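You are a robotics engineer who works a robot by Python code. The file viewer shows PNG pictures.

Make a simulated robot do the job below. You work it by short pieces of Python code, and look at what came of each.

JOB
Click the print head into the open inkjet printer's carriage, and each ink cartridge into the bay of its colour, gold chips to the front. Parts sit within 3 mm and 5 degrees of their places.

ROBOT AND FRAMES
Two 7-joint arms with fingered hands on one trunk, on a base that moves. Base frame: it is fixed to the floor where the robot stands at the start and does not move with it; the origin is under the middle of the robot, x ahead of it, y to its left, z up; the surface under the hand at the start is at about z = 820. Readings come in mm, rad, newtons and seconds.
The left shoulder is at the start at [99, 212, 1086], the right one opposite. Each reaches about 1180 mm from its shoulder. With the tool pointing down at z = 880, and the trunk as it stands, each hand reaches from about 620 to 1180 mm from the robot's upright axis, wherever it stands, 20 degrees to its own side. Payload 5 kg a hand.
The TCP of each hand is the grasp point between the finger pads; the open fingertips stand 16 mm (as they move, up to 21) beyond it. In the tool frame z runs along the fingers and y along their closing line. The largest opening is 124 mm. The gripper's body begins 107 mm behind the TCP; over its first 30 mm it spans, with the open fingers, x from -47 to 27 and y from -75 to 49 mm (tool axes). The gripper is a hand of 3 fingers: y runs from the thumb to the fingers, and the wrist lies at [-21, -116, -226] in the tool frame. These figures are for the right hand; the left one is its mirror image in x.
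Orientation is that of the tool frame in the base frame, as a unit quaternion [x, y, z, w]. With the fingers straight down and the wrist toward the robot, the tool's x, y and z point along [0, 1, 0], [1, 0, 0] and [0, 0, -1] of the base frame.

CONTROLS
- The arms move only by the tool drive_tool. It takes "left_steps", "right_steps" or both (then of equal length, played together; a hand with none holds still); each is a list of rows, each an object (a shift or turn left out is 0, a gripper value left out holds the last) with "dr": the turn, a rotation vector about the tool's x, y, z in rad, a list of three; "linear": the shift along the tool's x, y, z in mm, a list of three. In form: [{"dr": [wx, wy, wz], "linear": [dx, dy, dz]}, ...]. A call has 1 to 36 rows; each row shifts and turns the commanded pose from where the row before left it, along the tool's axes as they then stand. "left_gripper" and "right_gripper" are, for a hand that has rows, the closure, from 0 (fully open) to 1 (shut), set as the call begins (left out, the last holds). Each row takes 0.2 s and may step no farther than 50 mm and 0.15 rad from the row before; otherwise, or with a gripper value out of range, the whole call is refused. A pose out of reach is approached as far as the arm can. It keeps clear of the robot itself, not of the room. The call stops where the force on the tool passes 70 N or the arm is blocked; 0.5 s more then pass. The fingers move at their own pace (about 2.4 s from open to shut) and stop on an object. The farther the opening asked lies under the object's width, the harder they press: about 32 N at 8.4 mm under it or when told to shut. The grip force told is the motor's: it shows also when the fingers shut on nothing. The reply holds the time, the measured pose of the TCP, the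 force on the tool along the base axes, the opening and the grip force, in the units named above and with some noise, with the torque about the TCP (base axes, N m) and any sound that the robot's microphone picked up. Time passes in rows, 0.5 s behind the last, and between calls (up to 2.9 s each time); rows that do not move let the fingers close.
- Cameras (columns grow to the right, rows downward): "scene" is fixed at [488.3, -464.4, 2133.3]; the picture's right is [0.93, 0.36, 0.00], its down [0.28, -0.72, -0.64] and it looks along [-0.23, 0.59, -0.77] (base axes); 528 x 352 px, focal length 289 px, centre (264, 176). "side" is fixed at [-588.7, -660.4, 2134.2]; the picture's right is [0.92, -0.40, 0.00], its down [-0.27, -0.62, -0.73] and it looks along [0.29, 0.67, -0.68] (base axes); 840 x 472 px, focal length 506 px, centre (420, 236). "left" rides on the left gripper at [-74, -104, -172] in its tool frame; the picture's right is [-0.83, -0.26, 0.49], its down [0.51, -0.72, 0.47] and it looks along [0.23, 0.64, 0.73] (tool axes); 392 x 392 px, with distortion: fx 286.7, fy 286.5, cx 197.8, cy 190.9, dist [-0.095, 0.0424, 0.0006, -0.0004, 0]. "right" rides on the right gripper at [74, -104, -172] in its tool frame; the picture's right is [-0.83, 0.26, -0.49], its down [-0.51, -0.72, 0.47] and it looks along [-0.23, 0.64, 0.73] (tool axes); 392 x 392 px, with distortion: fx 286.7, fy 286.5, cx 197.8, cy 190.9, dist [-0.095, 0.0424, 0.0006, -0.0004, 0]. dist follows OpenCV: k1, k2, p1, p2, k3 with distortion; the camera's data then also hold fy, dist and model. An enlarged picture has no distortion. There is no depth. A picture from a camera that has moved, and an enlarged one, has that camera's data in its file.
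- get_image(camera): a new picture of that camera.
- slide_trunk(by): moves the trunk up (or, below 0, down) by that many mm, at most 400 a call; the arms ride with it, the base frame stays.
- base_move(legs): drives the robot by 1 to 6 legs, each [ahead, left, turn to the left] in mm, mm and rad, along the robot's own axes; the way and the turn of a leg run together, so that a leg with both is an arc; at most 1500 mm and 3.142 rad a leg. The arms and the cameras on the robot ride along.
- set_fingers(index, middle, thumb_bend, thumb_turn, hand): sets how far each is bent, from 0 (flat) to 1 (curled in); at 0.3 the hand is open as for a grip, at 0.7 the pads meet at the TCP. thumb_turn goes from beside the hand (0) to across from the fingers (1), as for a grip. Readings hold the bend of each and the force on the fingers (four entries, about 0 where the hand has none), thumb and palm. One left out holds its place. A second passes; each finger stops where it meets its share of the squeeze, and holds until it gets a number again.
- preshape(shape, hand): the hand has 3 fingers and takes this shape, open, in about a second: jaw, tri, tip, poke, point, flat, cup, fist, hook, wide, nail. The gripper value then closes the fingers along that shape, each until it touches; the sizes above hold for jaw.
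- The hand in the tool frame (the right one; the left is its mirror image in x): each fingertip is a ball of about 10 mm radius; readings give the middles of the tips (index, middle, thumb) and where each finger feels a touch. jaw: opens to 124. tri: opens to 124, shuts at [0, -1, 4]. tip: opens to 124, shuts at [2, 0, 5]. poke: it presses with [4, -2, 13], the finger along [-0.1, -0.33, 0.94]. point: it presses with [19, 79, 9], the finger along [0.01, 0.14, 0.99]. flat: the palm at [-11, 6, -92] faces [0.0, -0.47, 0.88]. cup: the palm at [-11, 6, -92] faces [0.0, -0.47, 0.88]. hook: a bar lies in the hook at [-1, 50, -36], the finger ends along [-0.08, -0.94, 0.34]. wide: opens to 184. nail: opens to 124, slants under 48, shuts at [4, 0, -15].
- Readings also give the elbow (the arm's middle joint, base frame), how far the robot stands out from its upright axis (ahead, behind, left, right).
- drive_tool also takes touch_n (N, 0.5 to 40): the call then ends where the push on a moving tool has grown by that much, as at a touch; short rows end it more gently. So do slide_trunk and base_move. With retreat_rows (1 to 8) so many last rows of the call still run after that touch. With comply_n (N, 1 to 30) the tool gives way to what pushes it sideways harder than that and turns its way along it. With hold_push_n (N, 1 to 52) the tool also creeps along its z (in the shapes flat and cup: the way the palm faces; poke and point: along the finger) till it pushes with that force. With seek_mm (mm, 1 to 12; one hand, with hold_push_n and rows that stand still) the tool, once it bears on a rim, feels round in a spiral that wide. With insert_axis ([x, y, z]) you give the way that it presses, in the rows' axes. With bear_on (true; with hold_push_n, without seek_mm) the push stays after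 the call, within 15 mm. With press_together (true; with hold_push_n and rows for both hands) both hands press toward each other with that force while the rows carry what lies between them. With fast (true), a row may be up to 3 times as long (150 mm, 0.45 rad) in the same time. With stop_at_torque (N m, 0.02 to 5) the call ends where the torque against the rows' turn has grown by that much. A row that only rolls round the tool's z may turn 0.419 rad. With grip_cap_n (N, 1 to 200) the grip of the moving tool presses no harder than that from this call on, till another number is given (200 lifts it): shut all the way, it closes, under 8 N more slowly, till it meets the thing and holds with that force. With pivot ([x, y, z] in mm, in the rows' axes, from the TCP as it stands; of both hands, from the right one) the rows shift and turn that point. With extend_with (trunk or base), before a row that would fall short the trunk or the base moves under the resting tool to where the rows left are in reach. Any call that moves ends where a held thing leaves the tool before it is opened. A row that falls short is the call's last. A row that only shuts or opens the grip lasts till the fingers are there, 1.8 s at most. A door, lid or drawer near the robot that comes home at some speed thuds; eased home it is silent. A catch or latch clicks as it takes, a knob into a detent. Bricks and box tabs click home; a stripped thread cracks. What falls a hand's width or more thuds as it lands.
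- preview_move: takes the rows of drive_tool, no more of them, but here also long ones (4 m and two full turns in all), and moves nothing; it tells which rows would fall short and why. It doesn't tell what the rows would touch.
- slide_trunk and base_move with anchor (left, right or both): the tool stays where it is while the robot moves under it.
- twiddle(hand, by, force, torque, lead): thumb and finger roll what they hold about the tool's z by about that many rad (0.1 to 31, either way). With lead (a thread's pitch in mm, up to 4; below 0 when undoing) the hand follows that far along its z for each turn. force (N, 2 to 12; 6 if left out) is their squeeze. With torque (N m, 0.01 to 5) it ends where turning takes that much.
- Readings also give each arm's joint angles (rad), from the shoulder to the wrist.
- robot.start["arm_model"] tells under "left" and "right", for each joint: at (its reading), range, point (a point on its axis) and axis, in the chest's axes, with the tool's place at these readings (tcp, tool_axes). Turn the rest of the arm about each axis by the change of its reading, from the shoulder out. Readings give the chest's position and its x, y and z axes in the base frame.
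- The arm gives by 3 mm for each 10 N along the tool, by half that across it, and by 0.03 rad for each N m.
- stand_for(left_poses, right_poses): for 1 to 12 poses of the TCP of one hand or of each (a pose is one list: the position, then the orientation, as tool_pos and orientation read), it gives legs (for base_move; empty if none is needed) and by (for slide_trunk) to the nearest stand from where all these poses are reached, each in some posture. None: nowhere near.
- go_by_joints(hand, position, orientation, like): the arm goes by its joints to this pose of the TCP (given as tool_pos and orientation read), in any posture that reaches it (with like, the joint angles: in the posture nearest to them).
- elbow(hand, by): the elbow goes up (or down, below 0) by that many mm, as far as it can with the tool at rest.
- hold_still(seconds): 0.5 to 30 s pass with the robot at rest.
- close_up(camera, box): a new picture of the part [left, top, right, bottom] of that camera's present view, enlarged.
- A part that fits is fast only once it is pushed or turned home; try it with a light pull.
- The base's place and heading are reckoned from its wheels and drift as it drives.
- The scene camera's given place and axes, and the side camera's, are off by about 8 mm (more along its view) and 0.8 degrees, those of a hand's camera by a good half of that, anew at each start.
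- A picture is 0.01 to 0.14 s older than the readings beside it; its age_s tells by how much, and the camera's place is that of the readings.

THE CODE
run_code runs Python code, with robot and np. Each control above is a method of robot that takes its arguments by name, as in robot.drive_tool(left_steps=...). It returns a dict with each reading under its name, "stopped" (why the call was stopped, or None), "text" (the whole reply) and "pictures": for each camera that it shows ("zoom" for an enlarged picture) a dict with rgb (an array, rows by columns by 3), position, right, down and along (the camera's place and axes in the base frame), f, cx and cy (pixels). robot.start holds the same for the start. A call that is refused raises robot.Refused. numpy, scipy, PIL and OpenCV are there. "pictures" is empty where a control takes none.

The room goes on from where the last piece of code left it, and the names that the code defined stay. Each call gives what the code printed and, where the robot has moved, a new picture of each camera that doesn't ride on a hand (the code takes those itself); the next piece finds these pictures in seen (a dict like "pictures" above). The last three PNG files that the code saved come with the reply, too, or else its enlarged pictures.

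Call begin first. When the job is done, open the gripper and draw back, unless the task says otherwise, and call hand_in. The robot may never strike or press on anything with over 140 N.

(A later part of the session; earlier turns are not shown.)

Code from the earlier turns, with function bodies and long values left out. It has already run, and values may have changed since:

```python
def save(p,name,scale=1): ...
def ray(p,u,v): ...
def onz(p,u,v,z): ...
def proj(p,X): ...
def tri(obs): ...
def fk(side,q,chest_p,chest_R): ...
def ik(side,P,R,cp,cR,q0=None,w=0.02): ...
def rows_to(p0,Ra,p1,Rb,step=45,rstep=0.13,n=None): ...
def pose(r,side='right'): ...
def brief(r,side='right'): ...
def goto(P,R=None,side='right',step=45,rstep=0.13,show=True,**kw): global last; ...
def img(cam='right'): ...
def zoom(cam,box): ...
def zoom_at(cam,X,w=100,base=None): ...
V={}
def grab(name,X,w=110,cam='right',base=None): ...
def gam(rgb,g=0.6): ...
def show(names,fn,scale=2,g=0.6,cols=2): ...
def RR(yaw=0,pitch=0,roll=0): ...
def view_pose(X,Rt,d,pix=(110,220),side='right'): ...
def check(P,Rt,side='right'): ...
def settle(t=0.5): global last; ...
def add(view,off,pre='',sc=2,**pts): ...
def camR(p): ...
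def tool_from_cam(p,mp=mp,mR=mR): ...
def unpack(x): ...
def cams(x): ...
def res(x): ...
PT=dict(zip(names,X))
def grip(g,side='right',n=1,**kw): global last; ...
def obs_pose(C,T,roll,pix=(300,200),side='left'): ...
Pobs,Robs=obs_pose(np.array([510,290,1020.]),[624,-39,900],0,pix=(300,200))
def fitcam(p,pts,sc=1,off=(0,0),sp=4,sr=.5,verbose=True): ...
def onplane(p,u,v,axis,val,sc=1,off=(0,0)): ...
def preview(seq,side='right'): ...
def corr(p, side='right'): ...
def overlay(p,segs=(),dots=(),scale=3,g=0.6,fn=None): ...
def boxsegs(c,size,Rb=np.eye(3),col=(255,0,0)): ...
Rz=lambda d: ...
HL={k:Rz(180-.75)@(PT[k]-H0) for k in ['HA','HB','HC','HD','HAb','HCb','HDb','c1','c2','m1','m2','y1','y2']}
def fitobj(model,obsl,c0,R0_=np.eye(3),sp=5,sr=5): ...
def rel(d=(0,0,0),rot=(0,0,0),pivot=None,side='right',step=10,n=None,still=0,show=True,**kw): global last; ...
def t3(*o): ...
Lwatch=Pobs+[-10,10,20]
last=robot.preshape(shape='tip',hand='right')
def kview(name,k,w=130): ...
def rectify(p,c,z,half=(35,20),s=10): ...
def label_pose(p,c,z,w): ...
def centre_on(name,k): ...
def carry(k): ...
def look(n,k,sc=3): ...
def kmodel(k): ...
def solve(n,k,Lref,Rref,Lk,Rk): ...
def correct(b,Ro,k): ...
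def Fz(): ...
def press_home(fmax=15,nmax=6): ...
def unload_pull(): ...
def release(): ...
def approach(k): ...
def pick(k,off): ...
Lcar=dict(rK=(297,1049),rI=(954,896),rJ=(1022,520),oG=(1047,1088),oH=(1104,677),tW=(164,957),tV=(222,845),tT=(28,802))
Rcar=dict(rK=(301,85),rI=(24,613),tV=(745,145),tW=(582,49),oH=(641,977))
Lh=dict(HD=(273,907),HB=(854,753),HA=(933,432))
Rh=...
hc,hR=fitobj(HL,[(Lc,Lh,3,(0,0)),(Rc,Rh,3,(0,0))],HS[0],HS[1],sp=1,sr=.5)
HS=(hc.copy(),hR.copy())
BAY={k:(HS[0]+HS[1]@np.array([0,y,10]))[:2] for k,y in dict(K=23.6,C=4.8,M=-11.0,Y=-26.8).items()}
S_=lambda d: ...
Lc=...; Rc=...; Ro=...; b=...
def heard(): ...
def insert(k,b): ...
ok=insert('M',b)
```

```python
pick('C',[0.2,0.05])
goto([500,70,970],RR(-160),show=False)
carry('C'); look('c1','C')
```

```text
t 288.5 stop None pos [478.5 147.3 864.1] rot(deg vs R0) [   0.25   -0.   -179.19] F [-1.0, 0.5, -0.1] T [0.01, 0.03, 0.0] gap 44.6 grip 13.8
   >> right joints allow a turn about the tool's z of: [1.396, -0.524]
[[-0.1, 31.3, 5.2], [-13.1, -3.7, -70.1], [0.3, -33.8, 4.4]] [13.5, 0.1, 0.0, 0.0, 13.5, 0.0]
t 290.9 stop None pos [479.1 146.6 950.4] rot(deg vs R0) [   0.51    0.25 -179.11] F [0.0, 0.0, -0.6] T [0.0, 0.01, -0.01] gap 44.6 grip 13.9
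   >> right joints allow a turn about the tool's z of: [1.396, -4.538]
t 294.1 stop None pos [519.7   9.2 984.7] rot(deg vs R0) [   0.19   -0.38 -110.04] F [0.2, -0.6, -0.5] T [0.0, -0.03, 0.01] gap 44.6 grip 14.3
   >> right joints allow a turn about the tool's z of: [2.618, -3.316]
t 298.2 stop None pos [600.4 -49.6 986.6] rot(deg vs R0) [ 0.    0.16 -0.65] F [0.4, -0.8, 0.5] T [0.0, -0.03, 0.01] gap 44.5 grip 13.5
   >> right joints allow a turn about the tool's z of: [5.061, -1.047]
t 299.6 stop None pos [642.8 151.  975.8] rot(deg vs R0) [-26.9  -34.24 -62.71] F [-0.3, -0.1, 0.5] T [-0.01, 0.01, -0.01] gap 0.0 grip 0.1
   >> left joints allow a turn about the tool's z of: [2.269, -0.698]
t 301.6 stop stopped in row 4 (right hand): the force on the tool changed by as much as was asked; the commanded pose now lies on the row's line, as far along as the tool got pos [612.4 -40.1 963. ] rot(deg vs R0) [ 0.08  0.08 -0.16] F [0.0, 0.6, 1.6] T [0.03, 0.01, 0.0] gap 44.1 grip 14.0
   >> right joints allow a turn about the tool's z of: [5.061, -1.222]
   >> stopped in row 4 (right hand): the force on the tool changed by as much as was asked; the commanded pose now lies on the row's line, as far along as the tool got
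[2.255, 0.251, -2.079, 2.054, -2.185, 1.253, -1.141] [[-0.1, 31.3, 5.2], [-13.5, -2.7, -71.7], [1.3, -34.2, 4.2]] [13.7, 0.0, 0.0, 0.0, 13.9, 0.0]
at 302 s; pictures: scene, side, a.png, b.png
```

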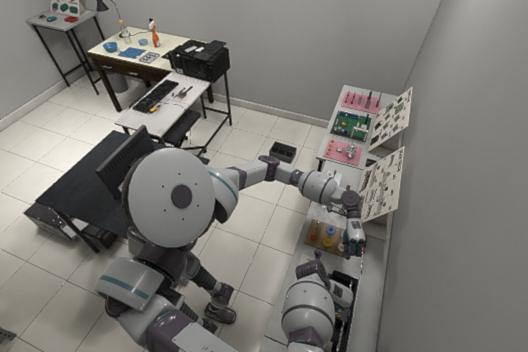

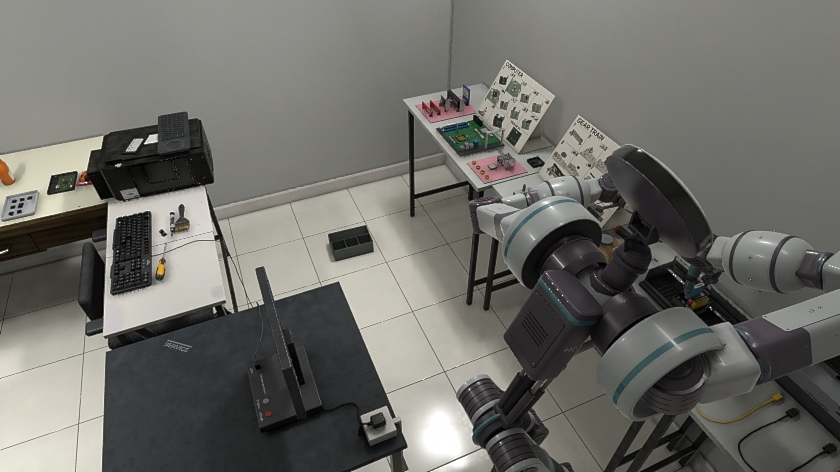

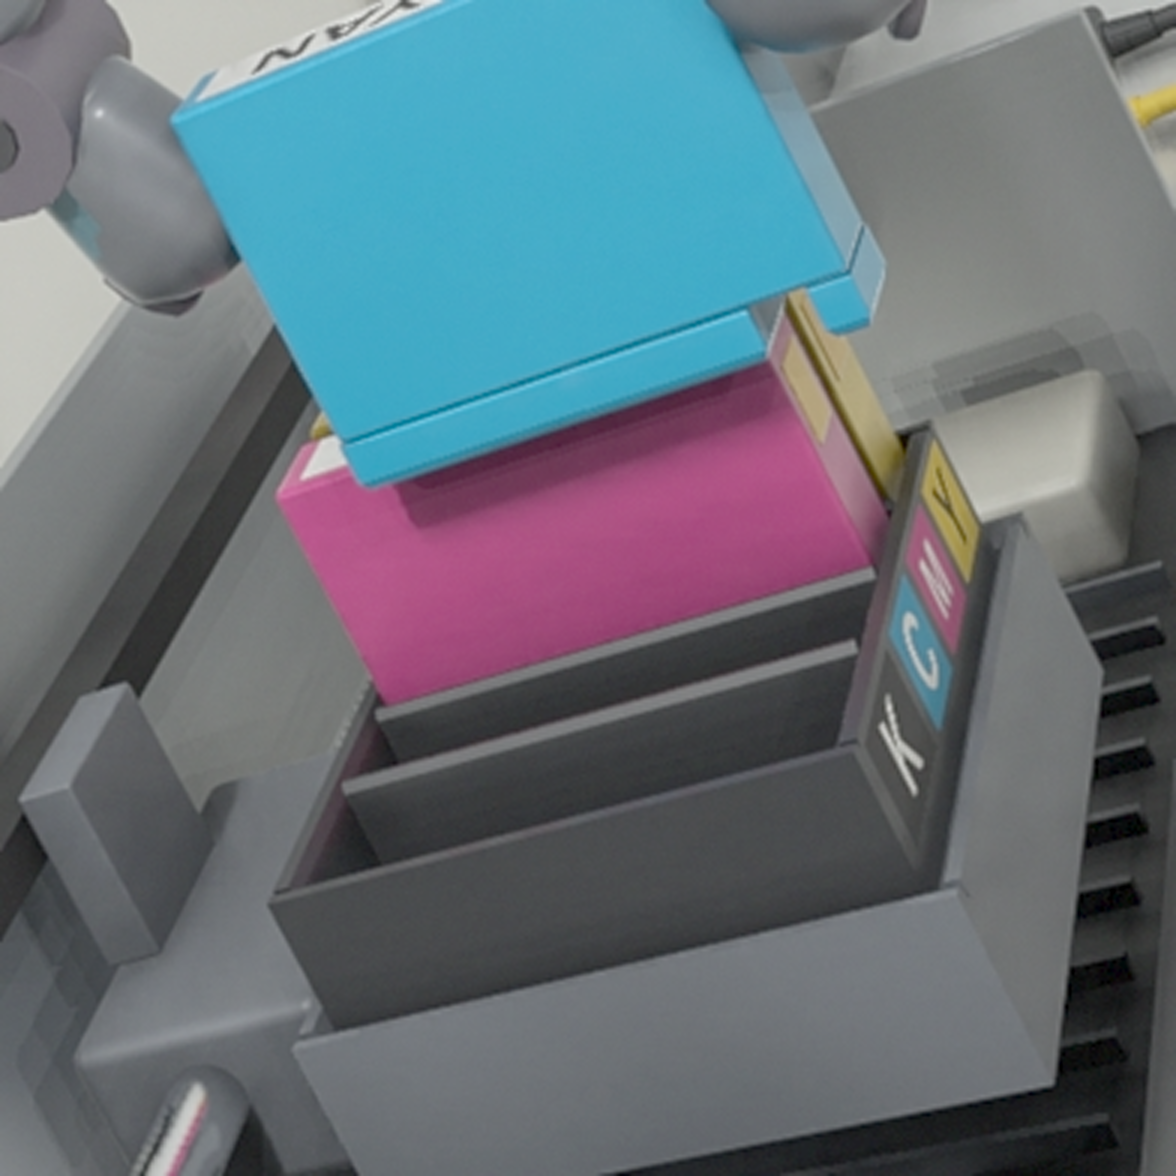

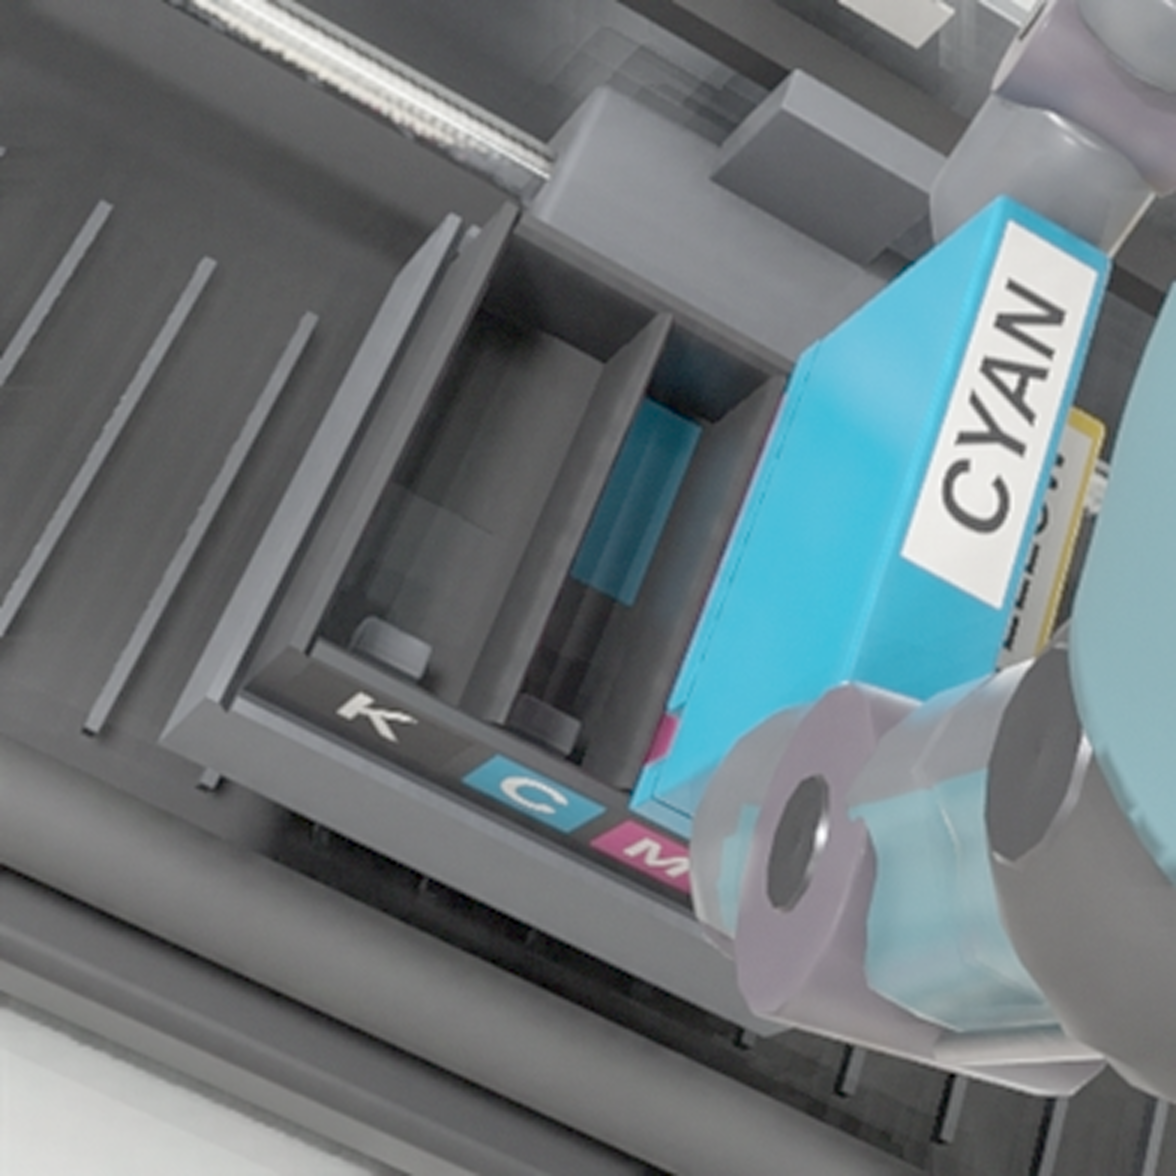

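```python
rel([0,0,9],step=4,show=False)
goto([BAY['C'][0]+1,BAY['C'][1]+0.3,972],RR(-0.3),step=8); settle(); brief(last)
d=BAY['C']+[1,0.3]-pose(last)[0][:2]
if np.abs(d).max()>1.2: rel([d[0]*.7,d[1]*.7,0],n=1,show=False)
rel([0,0,945-pose(last)[0][2]],step=4,touch_n=3); settle(); look('c1','C')
```

```text
t 303.8 stop None pos [626.3 -32.7 971. ] rot(deg vs R0) [ 0.    0.16 -0.32] F [0.0, -0.1, -0.7] T [-0.03, 0.01, 0.0] gap 44.1 grip 14.4
   >> right joints allow a turn about the tool's z of: [5.061, -1.047]
t 304.3 stop None pos [626.1 -33.  971.2] rot(deg vs R0) [ 0.08  0.08 -0.16] F [-0.1, -0.1, -0.7] T [-0.04, 0.02, -0.03] gap 44.1 grip 14.4
t 306.1 stop None pos [625.5 -33.1 946.5] rot(deg vs R0) [ 0.08  0.08 -0.16] F [0.3, -0.2, 0.1] T [-0.01, 0.02, 0.05] gap 44.1 grip 14.0
   >> right joints allow a turn about the tool's z of: [5.061, -1.222]
at 307 s; pictures: scene, side, a.png, b.png
```

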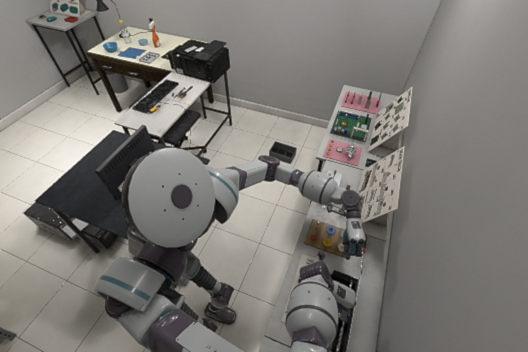

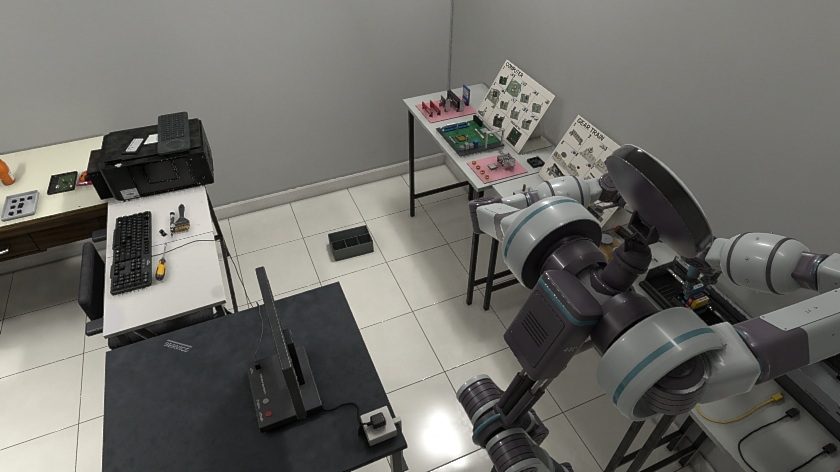

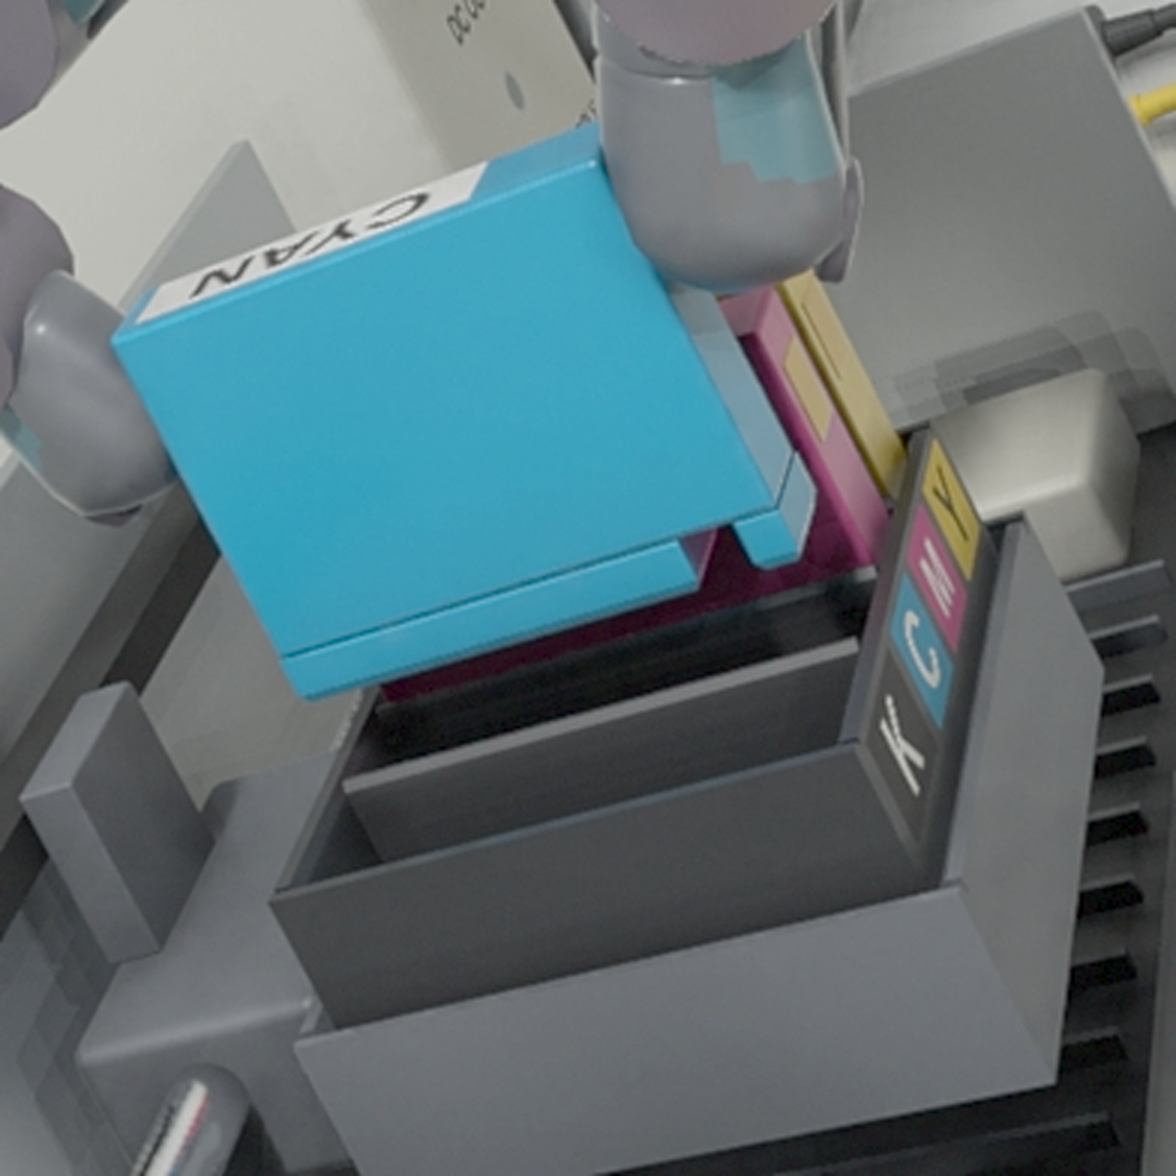

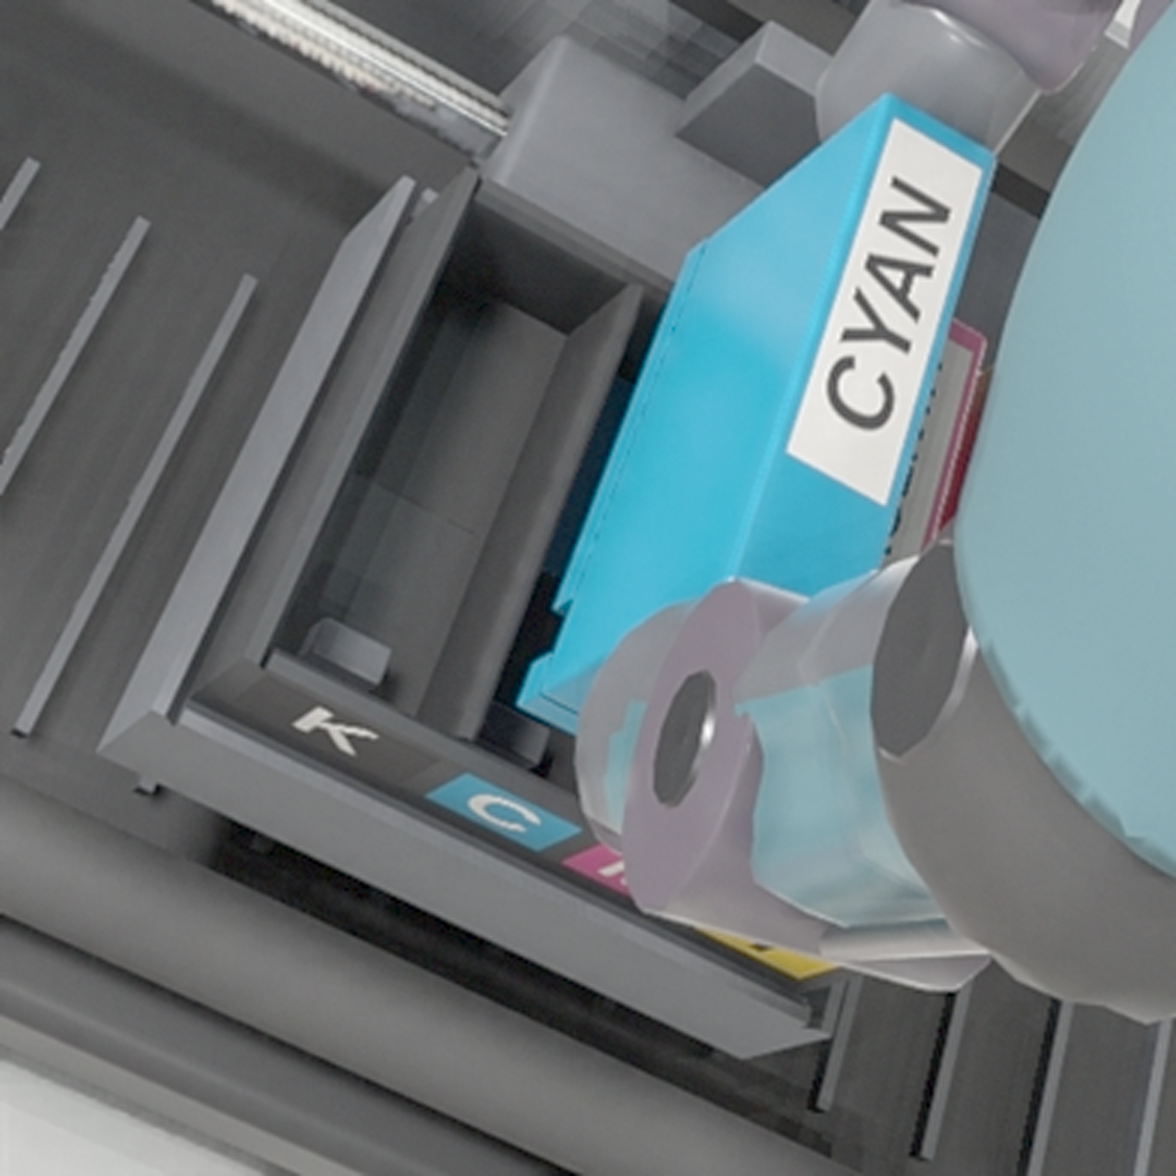

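```python
LREF=dict(rK=(294,1046),rI=(961,891),rJ=(1023,514),oG=(1055,1084),oH=(1103,670),tW=(160,954),tV=(214,840),tT=(20,798),sHD=(270,902),sHB=(860,748),sHA=(931,426))
b,Ro,Lc,Rc=solve('c1','C',LREF,
 dict(sHD=(467,167),sHB=(238,659),sCta=(467,772),sCtb=(583,830),sCbb=(536,853),sCba=(424,796),sMta=(606,843),sMba=(561,865),sYbb=(803,981),rK=(404,174),rI=(151,711),oG=(98,749),oK=(344,240),oH=(746,1060),tW=(674,135),tT=(771,20)),
 dict(bBL=(304,701),bFL=(799,560),bFR=(817,494),tBL=(113,341),lBL=(134,323),lFL=(468,201),lFR=(488,161),lBR=(153,289)),
 dict(bFL=(516,703),bBL=(688,254),tBL=(888,94),tBR=(997,155),lBL=(895,119),lBR=(982,170),lFL=(787,451),lFR=(886,505)))
assert np.abs(BAY['C']-b[:2]).max()<3
correct(b,Ro,'C'); rel([0.4,0,899.6-b[2]],step=2,touch_n=3); settle(); look('c2','C')
```

```text
fitcam d [-0.35  4.19  0.68] [-0.44 -0.09 -0.18] rms px 0.72
fitcam d [ 1.12 -0.79 -0.8 ] [ 0.03 -0.06 -0.05] rms px 0.64
obj centre [625.28 -32.8  928.91] rot deg [ 0.04  0.41 -0.85] rms 1.22 sd [0.11 0.11 0.15] [0.26 0.22 0.23]
bottom centre [625.12 -32.78 907.61] error to bay [0.95 1.19] tcp [625.5 -33.  946.7]
correct [-0.95 -1.19] [-0.05 -0.47  0.51]
t 308.8 stop None pos [625.  -34.  938.4] rot(deg vs R0) [-0.16 -0.49  0.32] F [0.3, -0.1, 0.5] T [-0.02, 0.02, 0.01] gap 44.4 grip 13.7
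   >> right joints allow a turn about the tool's z of: [5.061, -1.222]
at 309 s; pictures: scene, side, a.png, b.png
```

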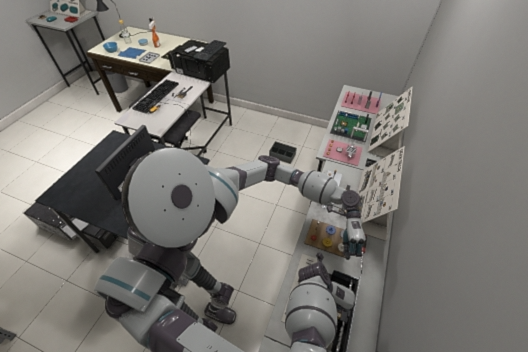

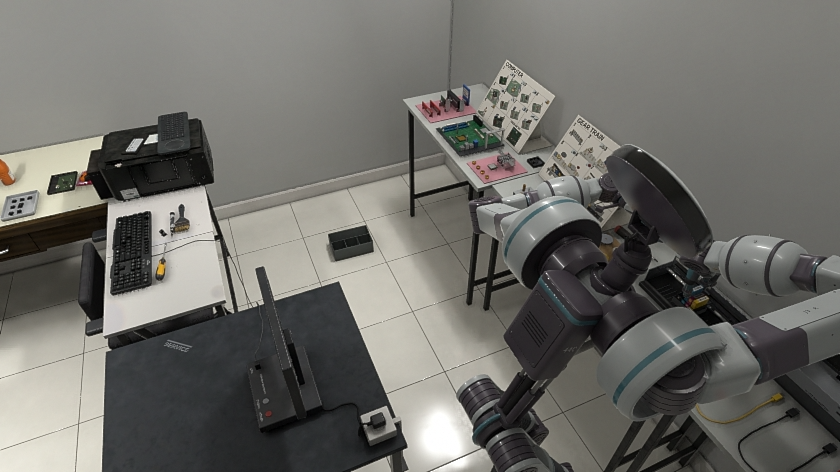

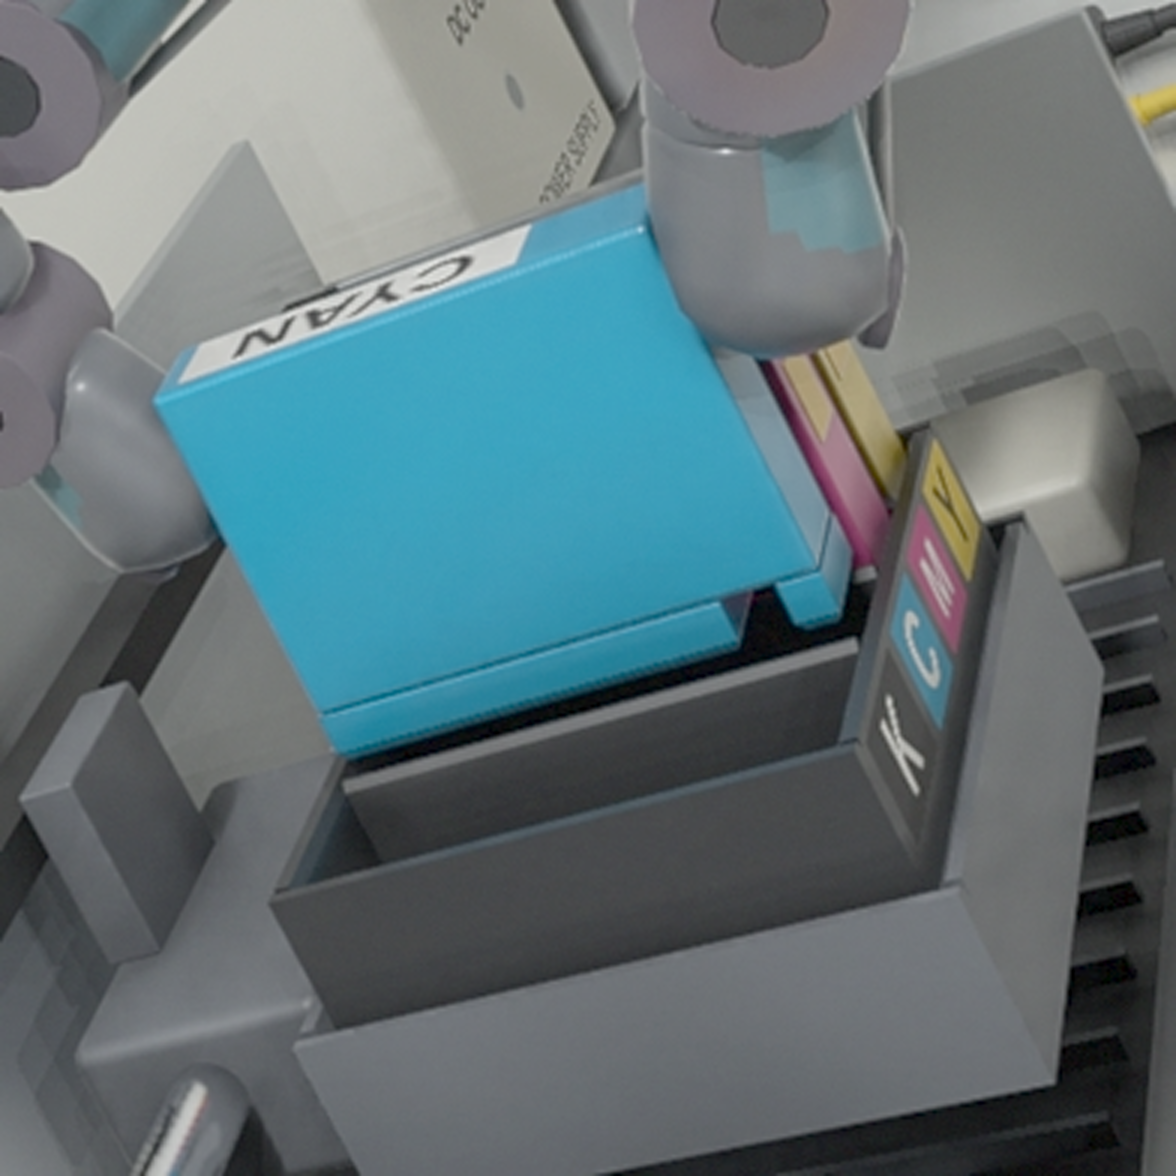

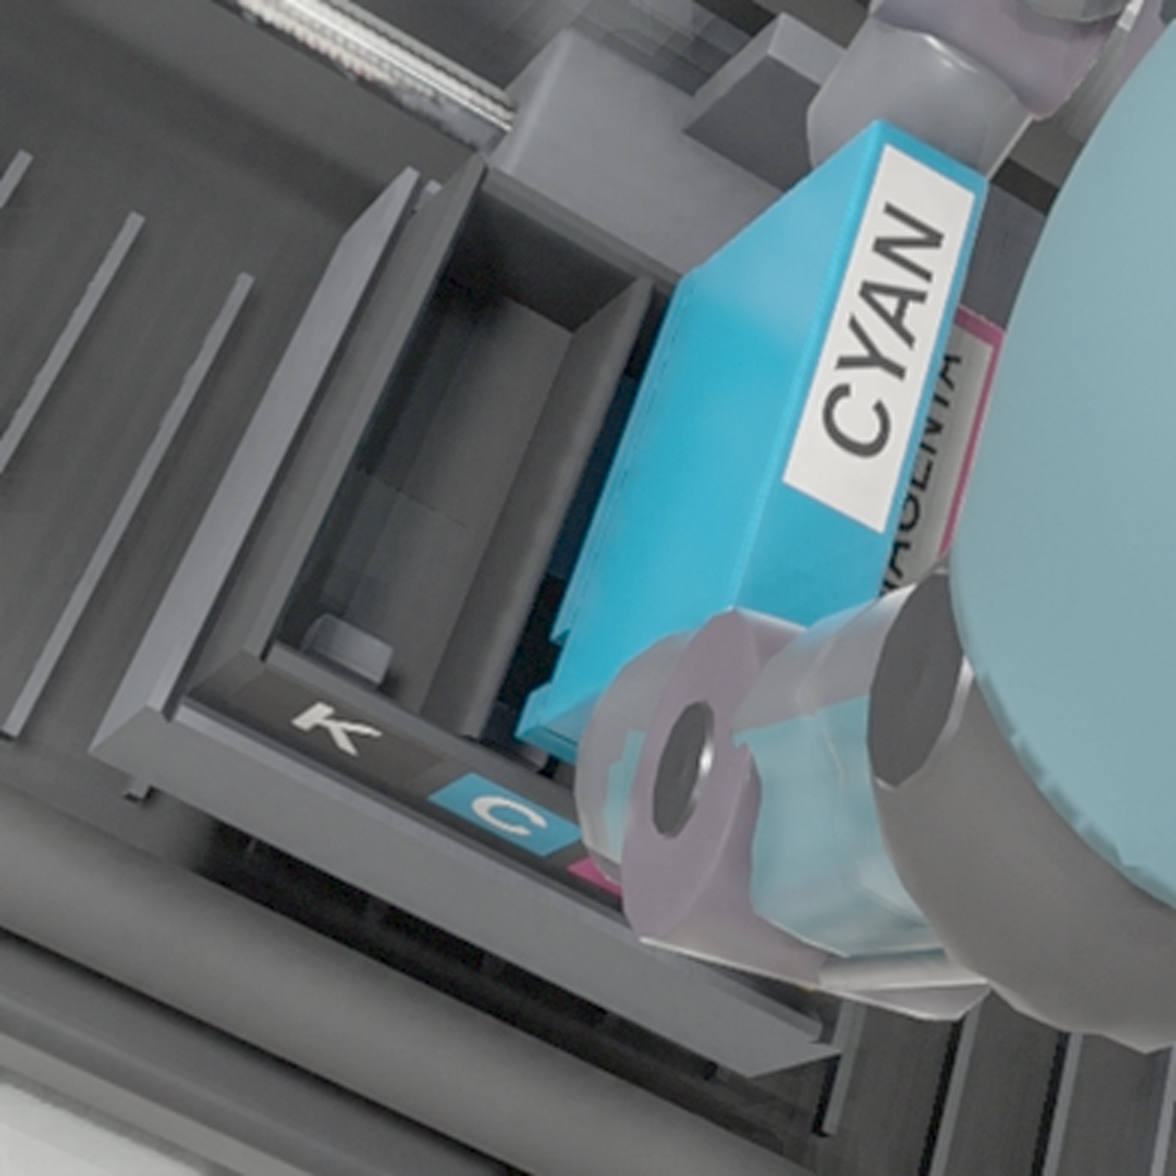

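```python
b,Ro,Lc,Rc=solve('c2','C',LREF,
 dict(sHD=(476,152),sHB=(243,652),sCta=(473,772),sCbb=(543,857),sCba=(428,797),sMba=(567,869),rK=(409,165),rI=(146,707),oG=(90,749),oK=(342,237),oH=(752,1078),tW=(683,129),tT=(783,12)),
 dict(bBL=(343,757),bFL=(837,622),bFR=(853,556),tBL=(157,402),lBL=(177,384),lFL=(514,265),lFR=(533,224),lBR=(197,350)),
 dict(bFL=(514,734),bBL=(680,279),tBL=(879,119),tBR=(989,180),lBL=(886,144),lBR=(975,195),lFL=(782,481),lFR=(882,535)))
ok=insert('C',b); print(ok)
grab('Lc3',[624,-39,903],90,cam='left'); grab('Rc3',[615,-26,900],135); show(['Lc3','Rc3'],'a.png')
```

```text
fitcam d [-0.35  4.19  0.68] [-0.44 -0.08 -0.18] rms px 0.72
fitcam d [ 0.91 -0.69 -0.76] [-0.07 -0.03  0.02] rms px 0.57
obj centre [625.27 -34.86 920.82] rot deg [-0.35 -0.35  0.52] rms 1.0 sd [0.12 0.12 0.15] [0.27 0.22 0.23]
bottom centre [625.4  -34.99 899.52] error to bay [ 1.22 -1.02] tcp [625.  -33.9 938.6]
t 312.0 stop None pos [624.3 -33.3 932.5] rot(deg vs R0) [-0.16 -0.49  0.32] F [-0.2, -0.2, 2.4] T [-0.01, 0.01, 0.0] gap 44.1 grip 14.0
   >> right joints allow a turn about the tool's z of: [4.712, -1.222]
  in [623.8, -33.2, 929.7] [-0.2, -0.3, 2.7] None []
  in [625.3, -33.7, 927.9] [-0.5, -0.5, 0.8] None []
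  in [622.9, -33.3, 925.9] [0.5, 0.1, 2.3] None []
  in [625.0, -33.3, 925.1] [1.1, -1.0, 4.2] None []
  in [624.8, -32.3, 924.1] [0.3, -0.7, 7.1] None []
  in [623.6, -31.7, 923.8] [0.0, -1.4, 8.1] None []
  in [623.5, -34.1, 920.6] [0.3, -0.5, 6.3] None ['heard: snap']
True
at 322 s; pictures: scene, side, a.png
```

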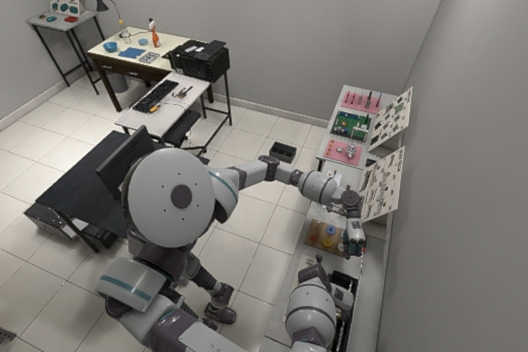

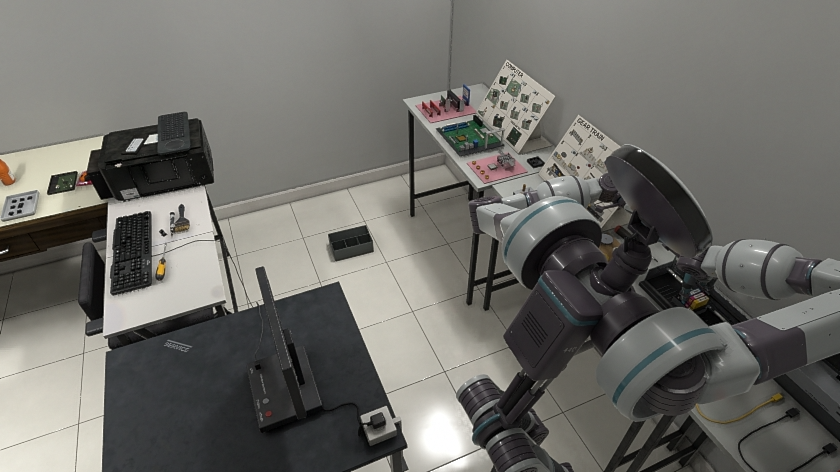

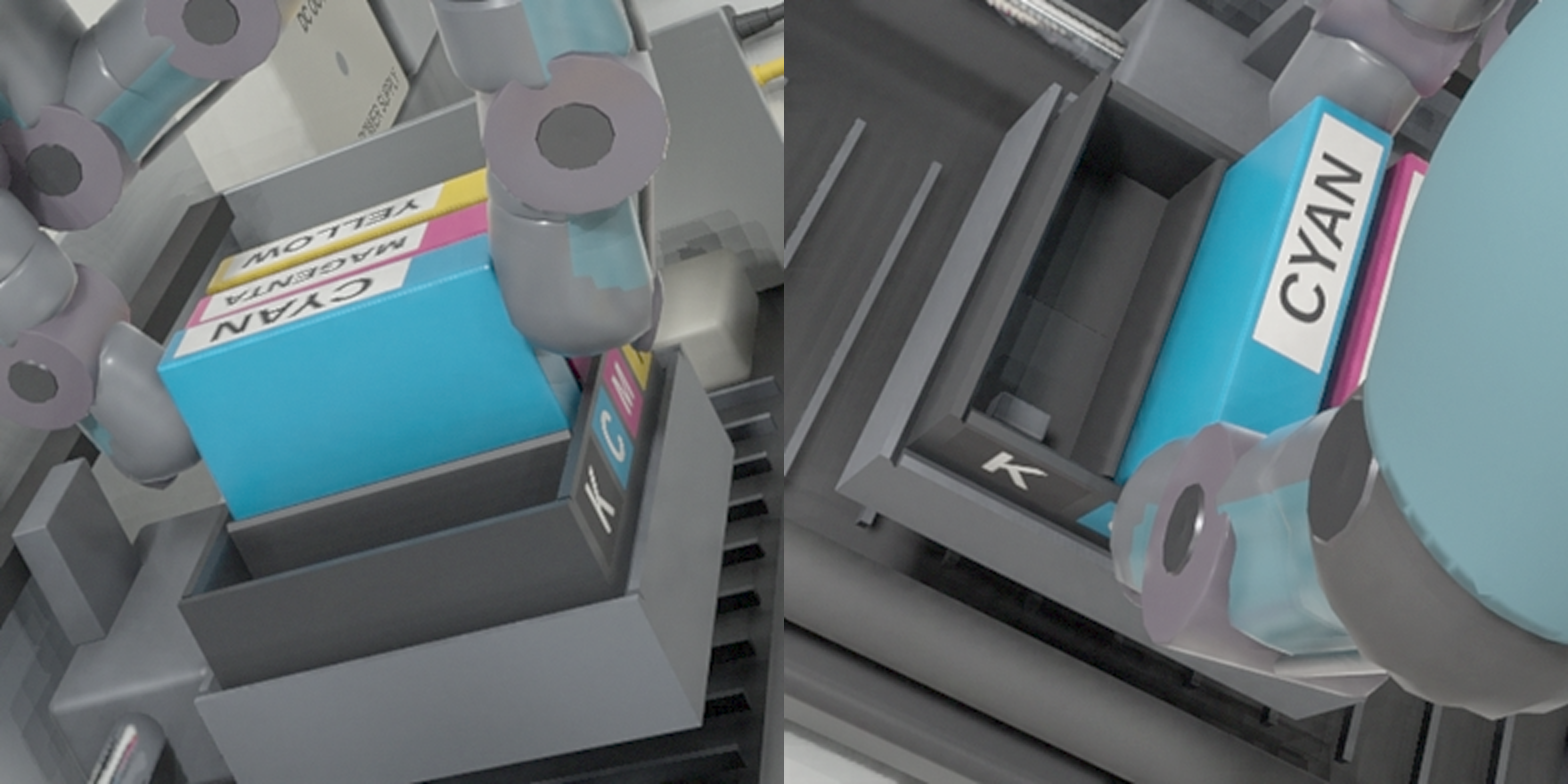

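```python
press_home(13); unload_pull(); release()
grab('Lc4',[624,-39,903],90,cam='left'); show(['Lc4'],'b.png')
off,tp=approach('K')
```

```text
press [624.2, -33.3, 919.1] [-0.5, -0.4, 7.5] None []
  press [624.2, -33.4, 918.9] [-0.6, -0.5, 8.3] None []
  press [624.3, -33.4, 918.6] [0.4, -0.9, 10.7] None []
  press [625.6, -33.9, 919.2] [-0.4, -1.5, 12.3] None []
  press [625.6, -33.8, 919.0] [0.5, -1.1, 14.7] None []
  up [625.7, -33.8, 919.2] [-0.9, 0.0, 11.2] []
  up [625.7, -33.9, 919.5] [0.7, -0.9, 6.6] []
  up [624.8, -35.0, 918.9] [0.6, -2.2, 1.8] []
  up [624.8, -35.1, 919.1] [0.6, -0.8, 0.3] []
  up [624.9, -35.3, 919.3] [-0.3, -0.6, -2.2] []
  up [625.4, -33.6, 920.7] [0.8, -1.8, -3.0] []
t 338.4 stop None pos [625.4 -33.6 920.6] rot(deg vs R0) [-0.16 -0.49  0.16] F [-0.6, 0.9, 0.0] T [-0.01, 0.0, -0.03] gap 63.1 grip 0.0
   >> right joints allow a turn about the tool's z of: [4.712, -1.222]
t 339.7 stop None pos [624.6 -34.1 943.8] rot(deg vs R0) [-0.16 -0.49  0.16] F [0.7, -0.1, -0.2] T [0.0, -0.03, 0.01] gap 63.1 grip 0.1
   >> right joints allow a turn about the tool's z of: [5.061, -1.222]
t 349.8 stop None pos [481.4  46.9 894.7] rot(deg vs R0) [  -0.13    0.38 -179.35] F [0.2, -0.1, 0.2] T [-0.01, -0.01, 0.01] gap 71.1 grip 0.0
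   >> right joints allow a turn about the tool's z of: [1.396, -5.585]
[1.883, 0.059, -1.822, 1.553, -0.998, 1.401, 1.356] [[0.4, 45.3, 4.1], [-12.8, -3.8, -56.9], [0.9, -46.1, 3.9]]
cartridge [480.81  45.48] label 36.0474853515625 16.07872619628906 0.8223710060119629 tool [480.94  46.64 894.27] offset [-0.13 -1.16]
t 352.3 stop None pos [480.   46.  863.9] rot(deg vs R0) [  -0.      0.76 -179.35] F [-0.7, -0.1, -0.2] T [-0.01, 0.0, 0.03] gap 71.1 grip 0.0
   >> right joints allow a turn about the tool's z of: [1.396, -5.411]
cartridge [481.71  45.85] label 36.15690307617187 16.261917114257812 0.8333343863487244 tool [481.01  45.74 863.94] offset [0.71 0.11]
at 353 s; pictures: scene, side, b.png, a.png
```

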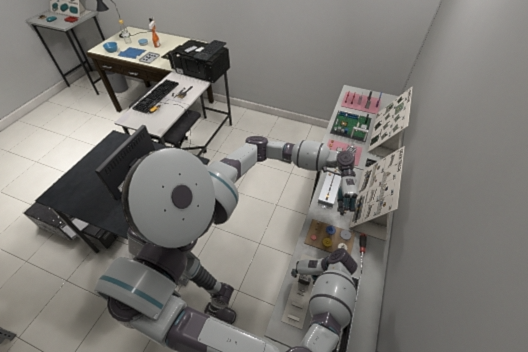

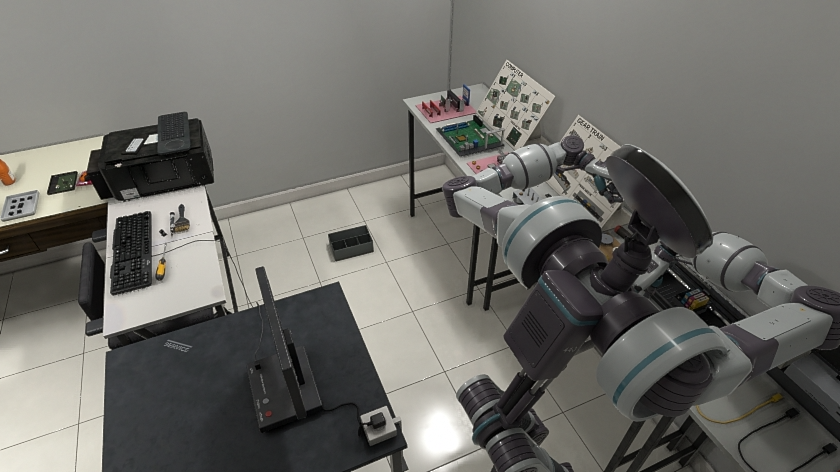

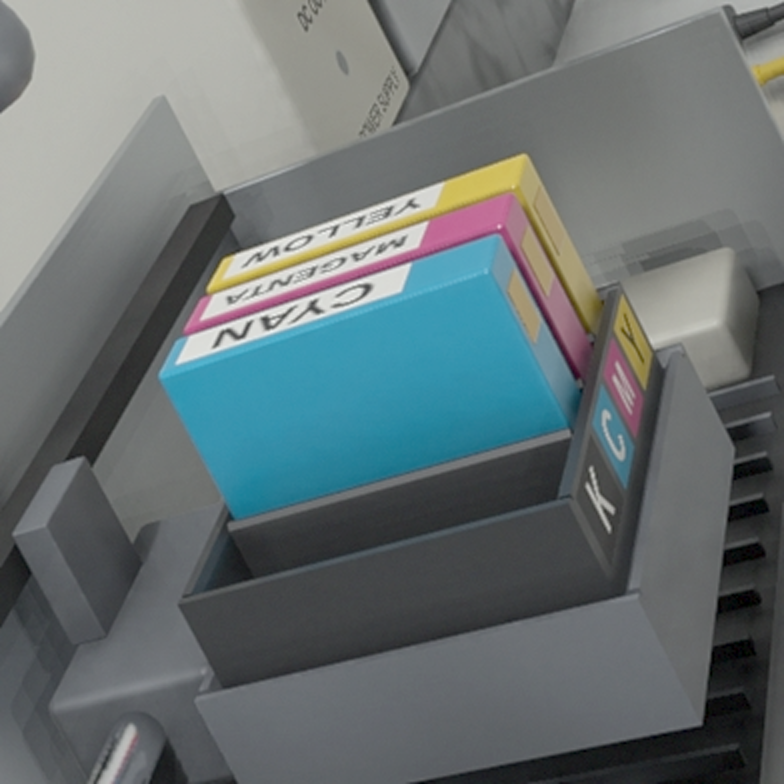

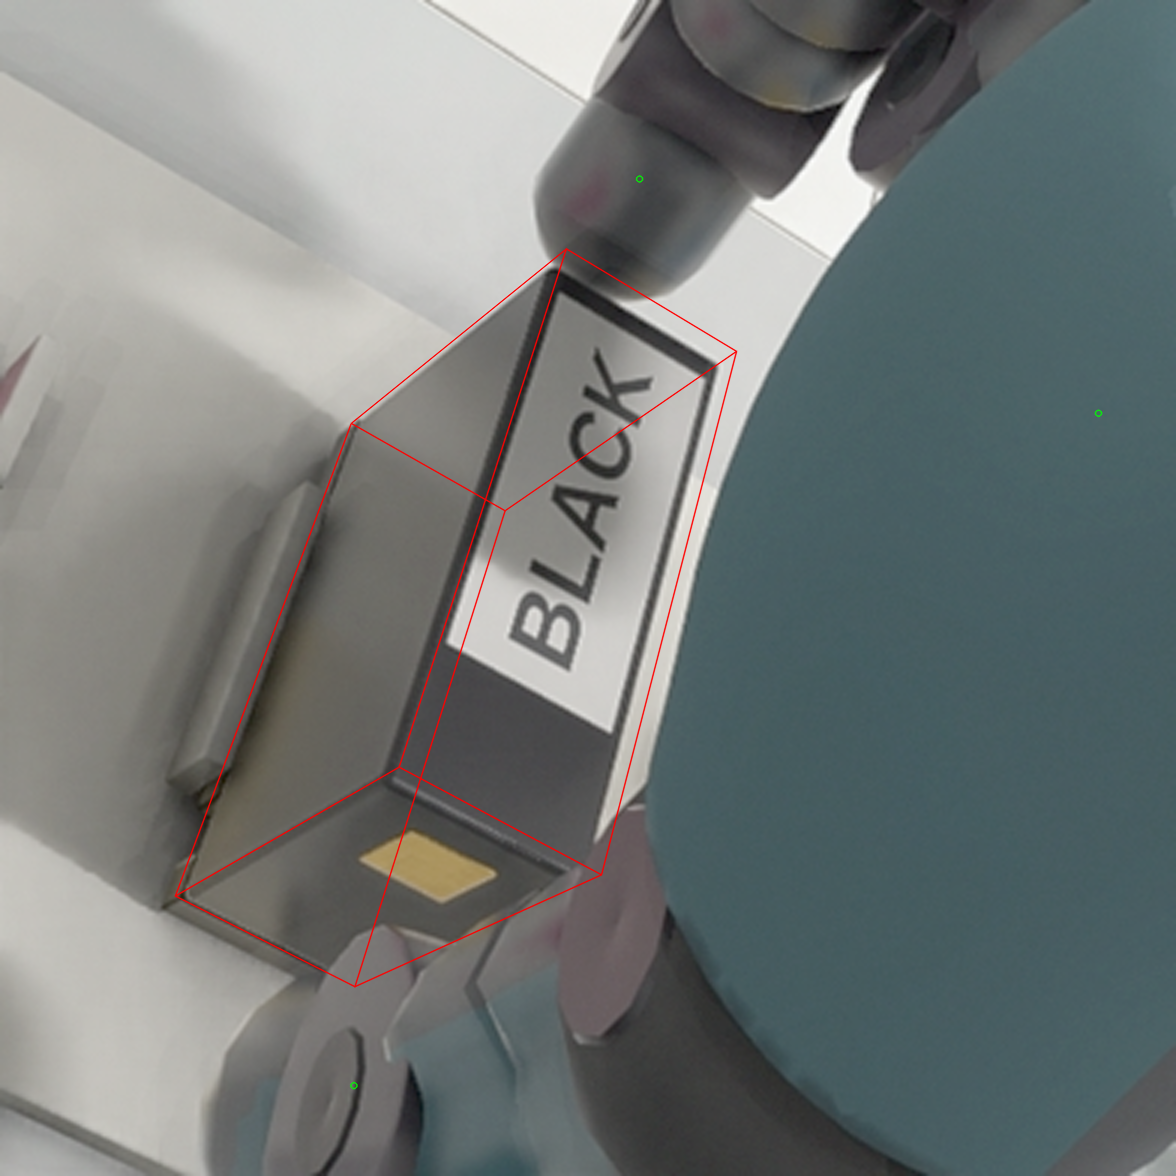

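```python
pick('K',off)
goto([520,10,985],RR(-110),rstep=0.11,show=False); goto([600,-20,985],RR(-0.25),rstep=0.11,show=False)
goto(Lwatch,Robs,side='left',show=False)
goto([BAY['K'][0]+0.5,BAY['K'][1]+0.3,975],RR(-0.3),step=8); settle(); brief(last)
d=BAY['K']+[0.5,0.3]-pose(last)[0][:2]
if np.abs(d).max()>1.2: rel([d[0]*.7,d[1]*.7,0],n=1,show=False)
rel([0,0,945-pose(last)[0][2]],step=4,touch_n=3); settle(); look('k1','K')
```

```text
t 355.5 stop None pos [480.  47. 865.] rot(deg vs R0) [  -0.      0.76 -179.35] F [0.8, -0.1, 0.0] T [-0.01, 0.01, -0.01] gap 46.0 grip 14.1
   >> right joints allow a turn about the tool's z of: [1.396, -5.411]
[[-0.3, 32.1, 4.9], [-13.1, -3.8, -70.7], [-0.1, -34.9, 2.5]] [12.8, 0.0, 0.0, 0.0, 12.9, 0.1]
t 358.1 stop None pos [480.1  47.  951.1] rot(deg vs R0) [  -0.      0.76 -179.35] F [-0.2, -0.9, -0.9] T [-0.01, 0.01, 0.01] gap 46.0 grip 13.7
   >> right joints allow a turn about the tool's z of: [1.396, -5.76]
t 367.8 stop None pos [624.1 -14.1 975.6] rot(deg vs R0) [ 0.08  0.41 -0.49] F [0.7, 0.8, -0.5] T [0.01, 0.03, -0.03] gap 45.9 grip 14.4
   >> right joints allow a turn about the tool's z of: [5.061, -1.047]
t 368.3 stop None pos [623.8 -13.9 975.7] rot(deg vs R0) [ 0.    0.32 -0.32] F [0.4, 0.1, -0.1] T [0.0, -0.02, 0.05] gap 45.9 grip 13.7
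t 370.4 stop None pos [623.5 -15.  943.8] rot(deg vs R0) [ 0.16  0.49 -0.4 ] F [-0.2, -0.4, -0.6] T [-0.03, -0.06, 0.01] gap 45.9 grip 13.9
   >> right joints allow a turn about the tool's z of: [4.712, -1.222]
at 371 s; pictures: scene, side, a.png, b.png
```

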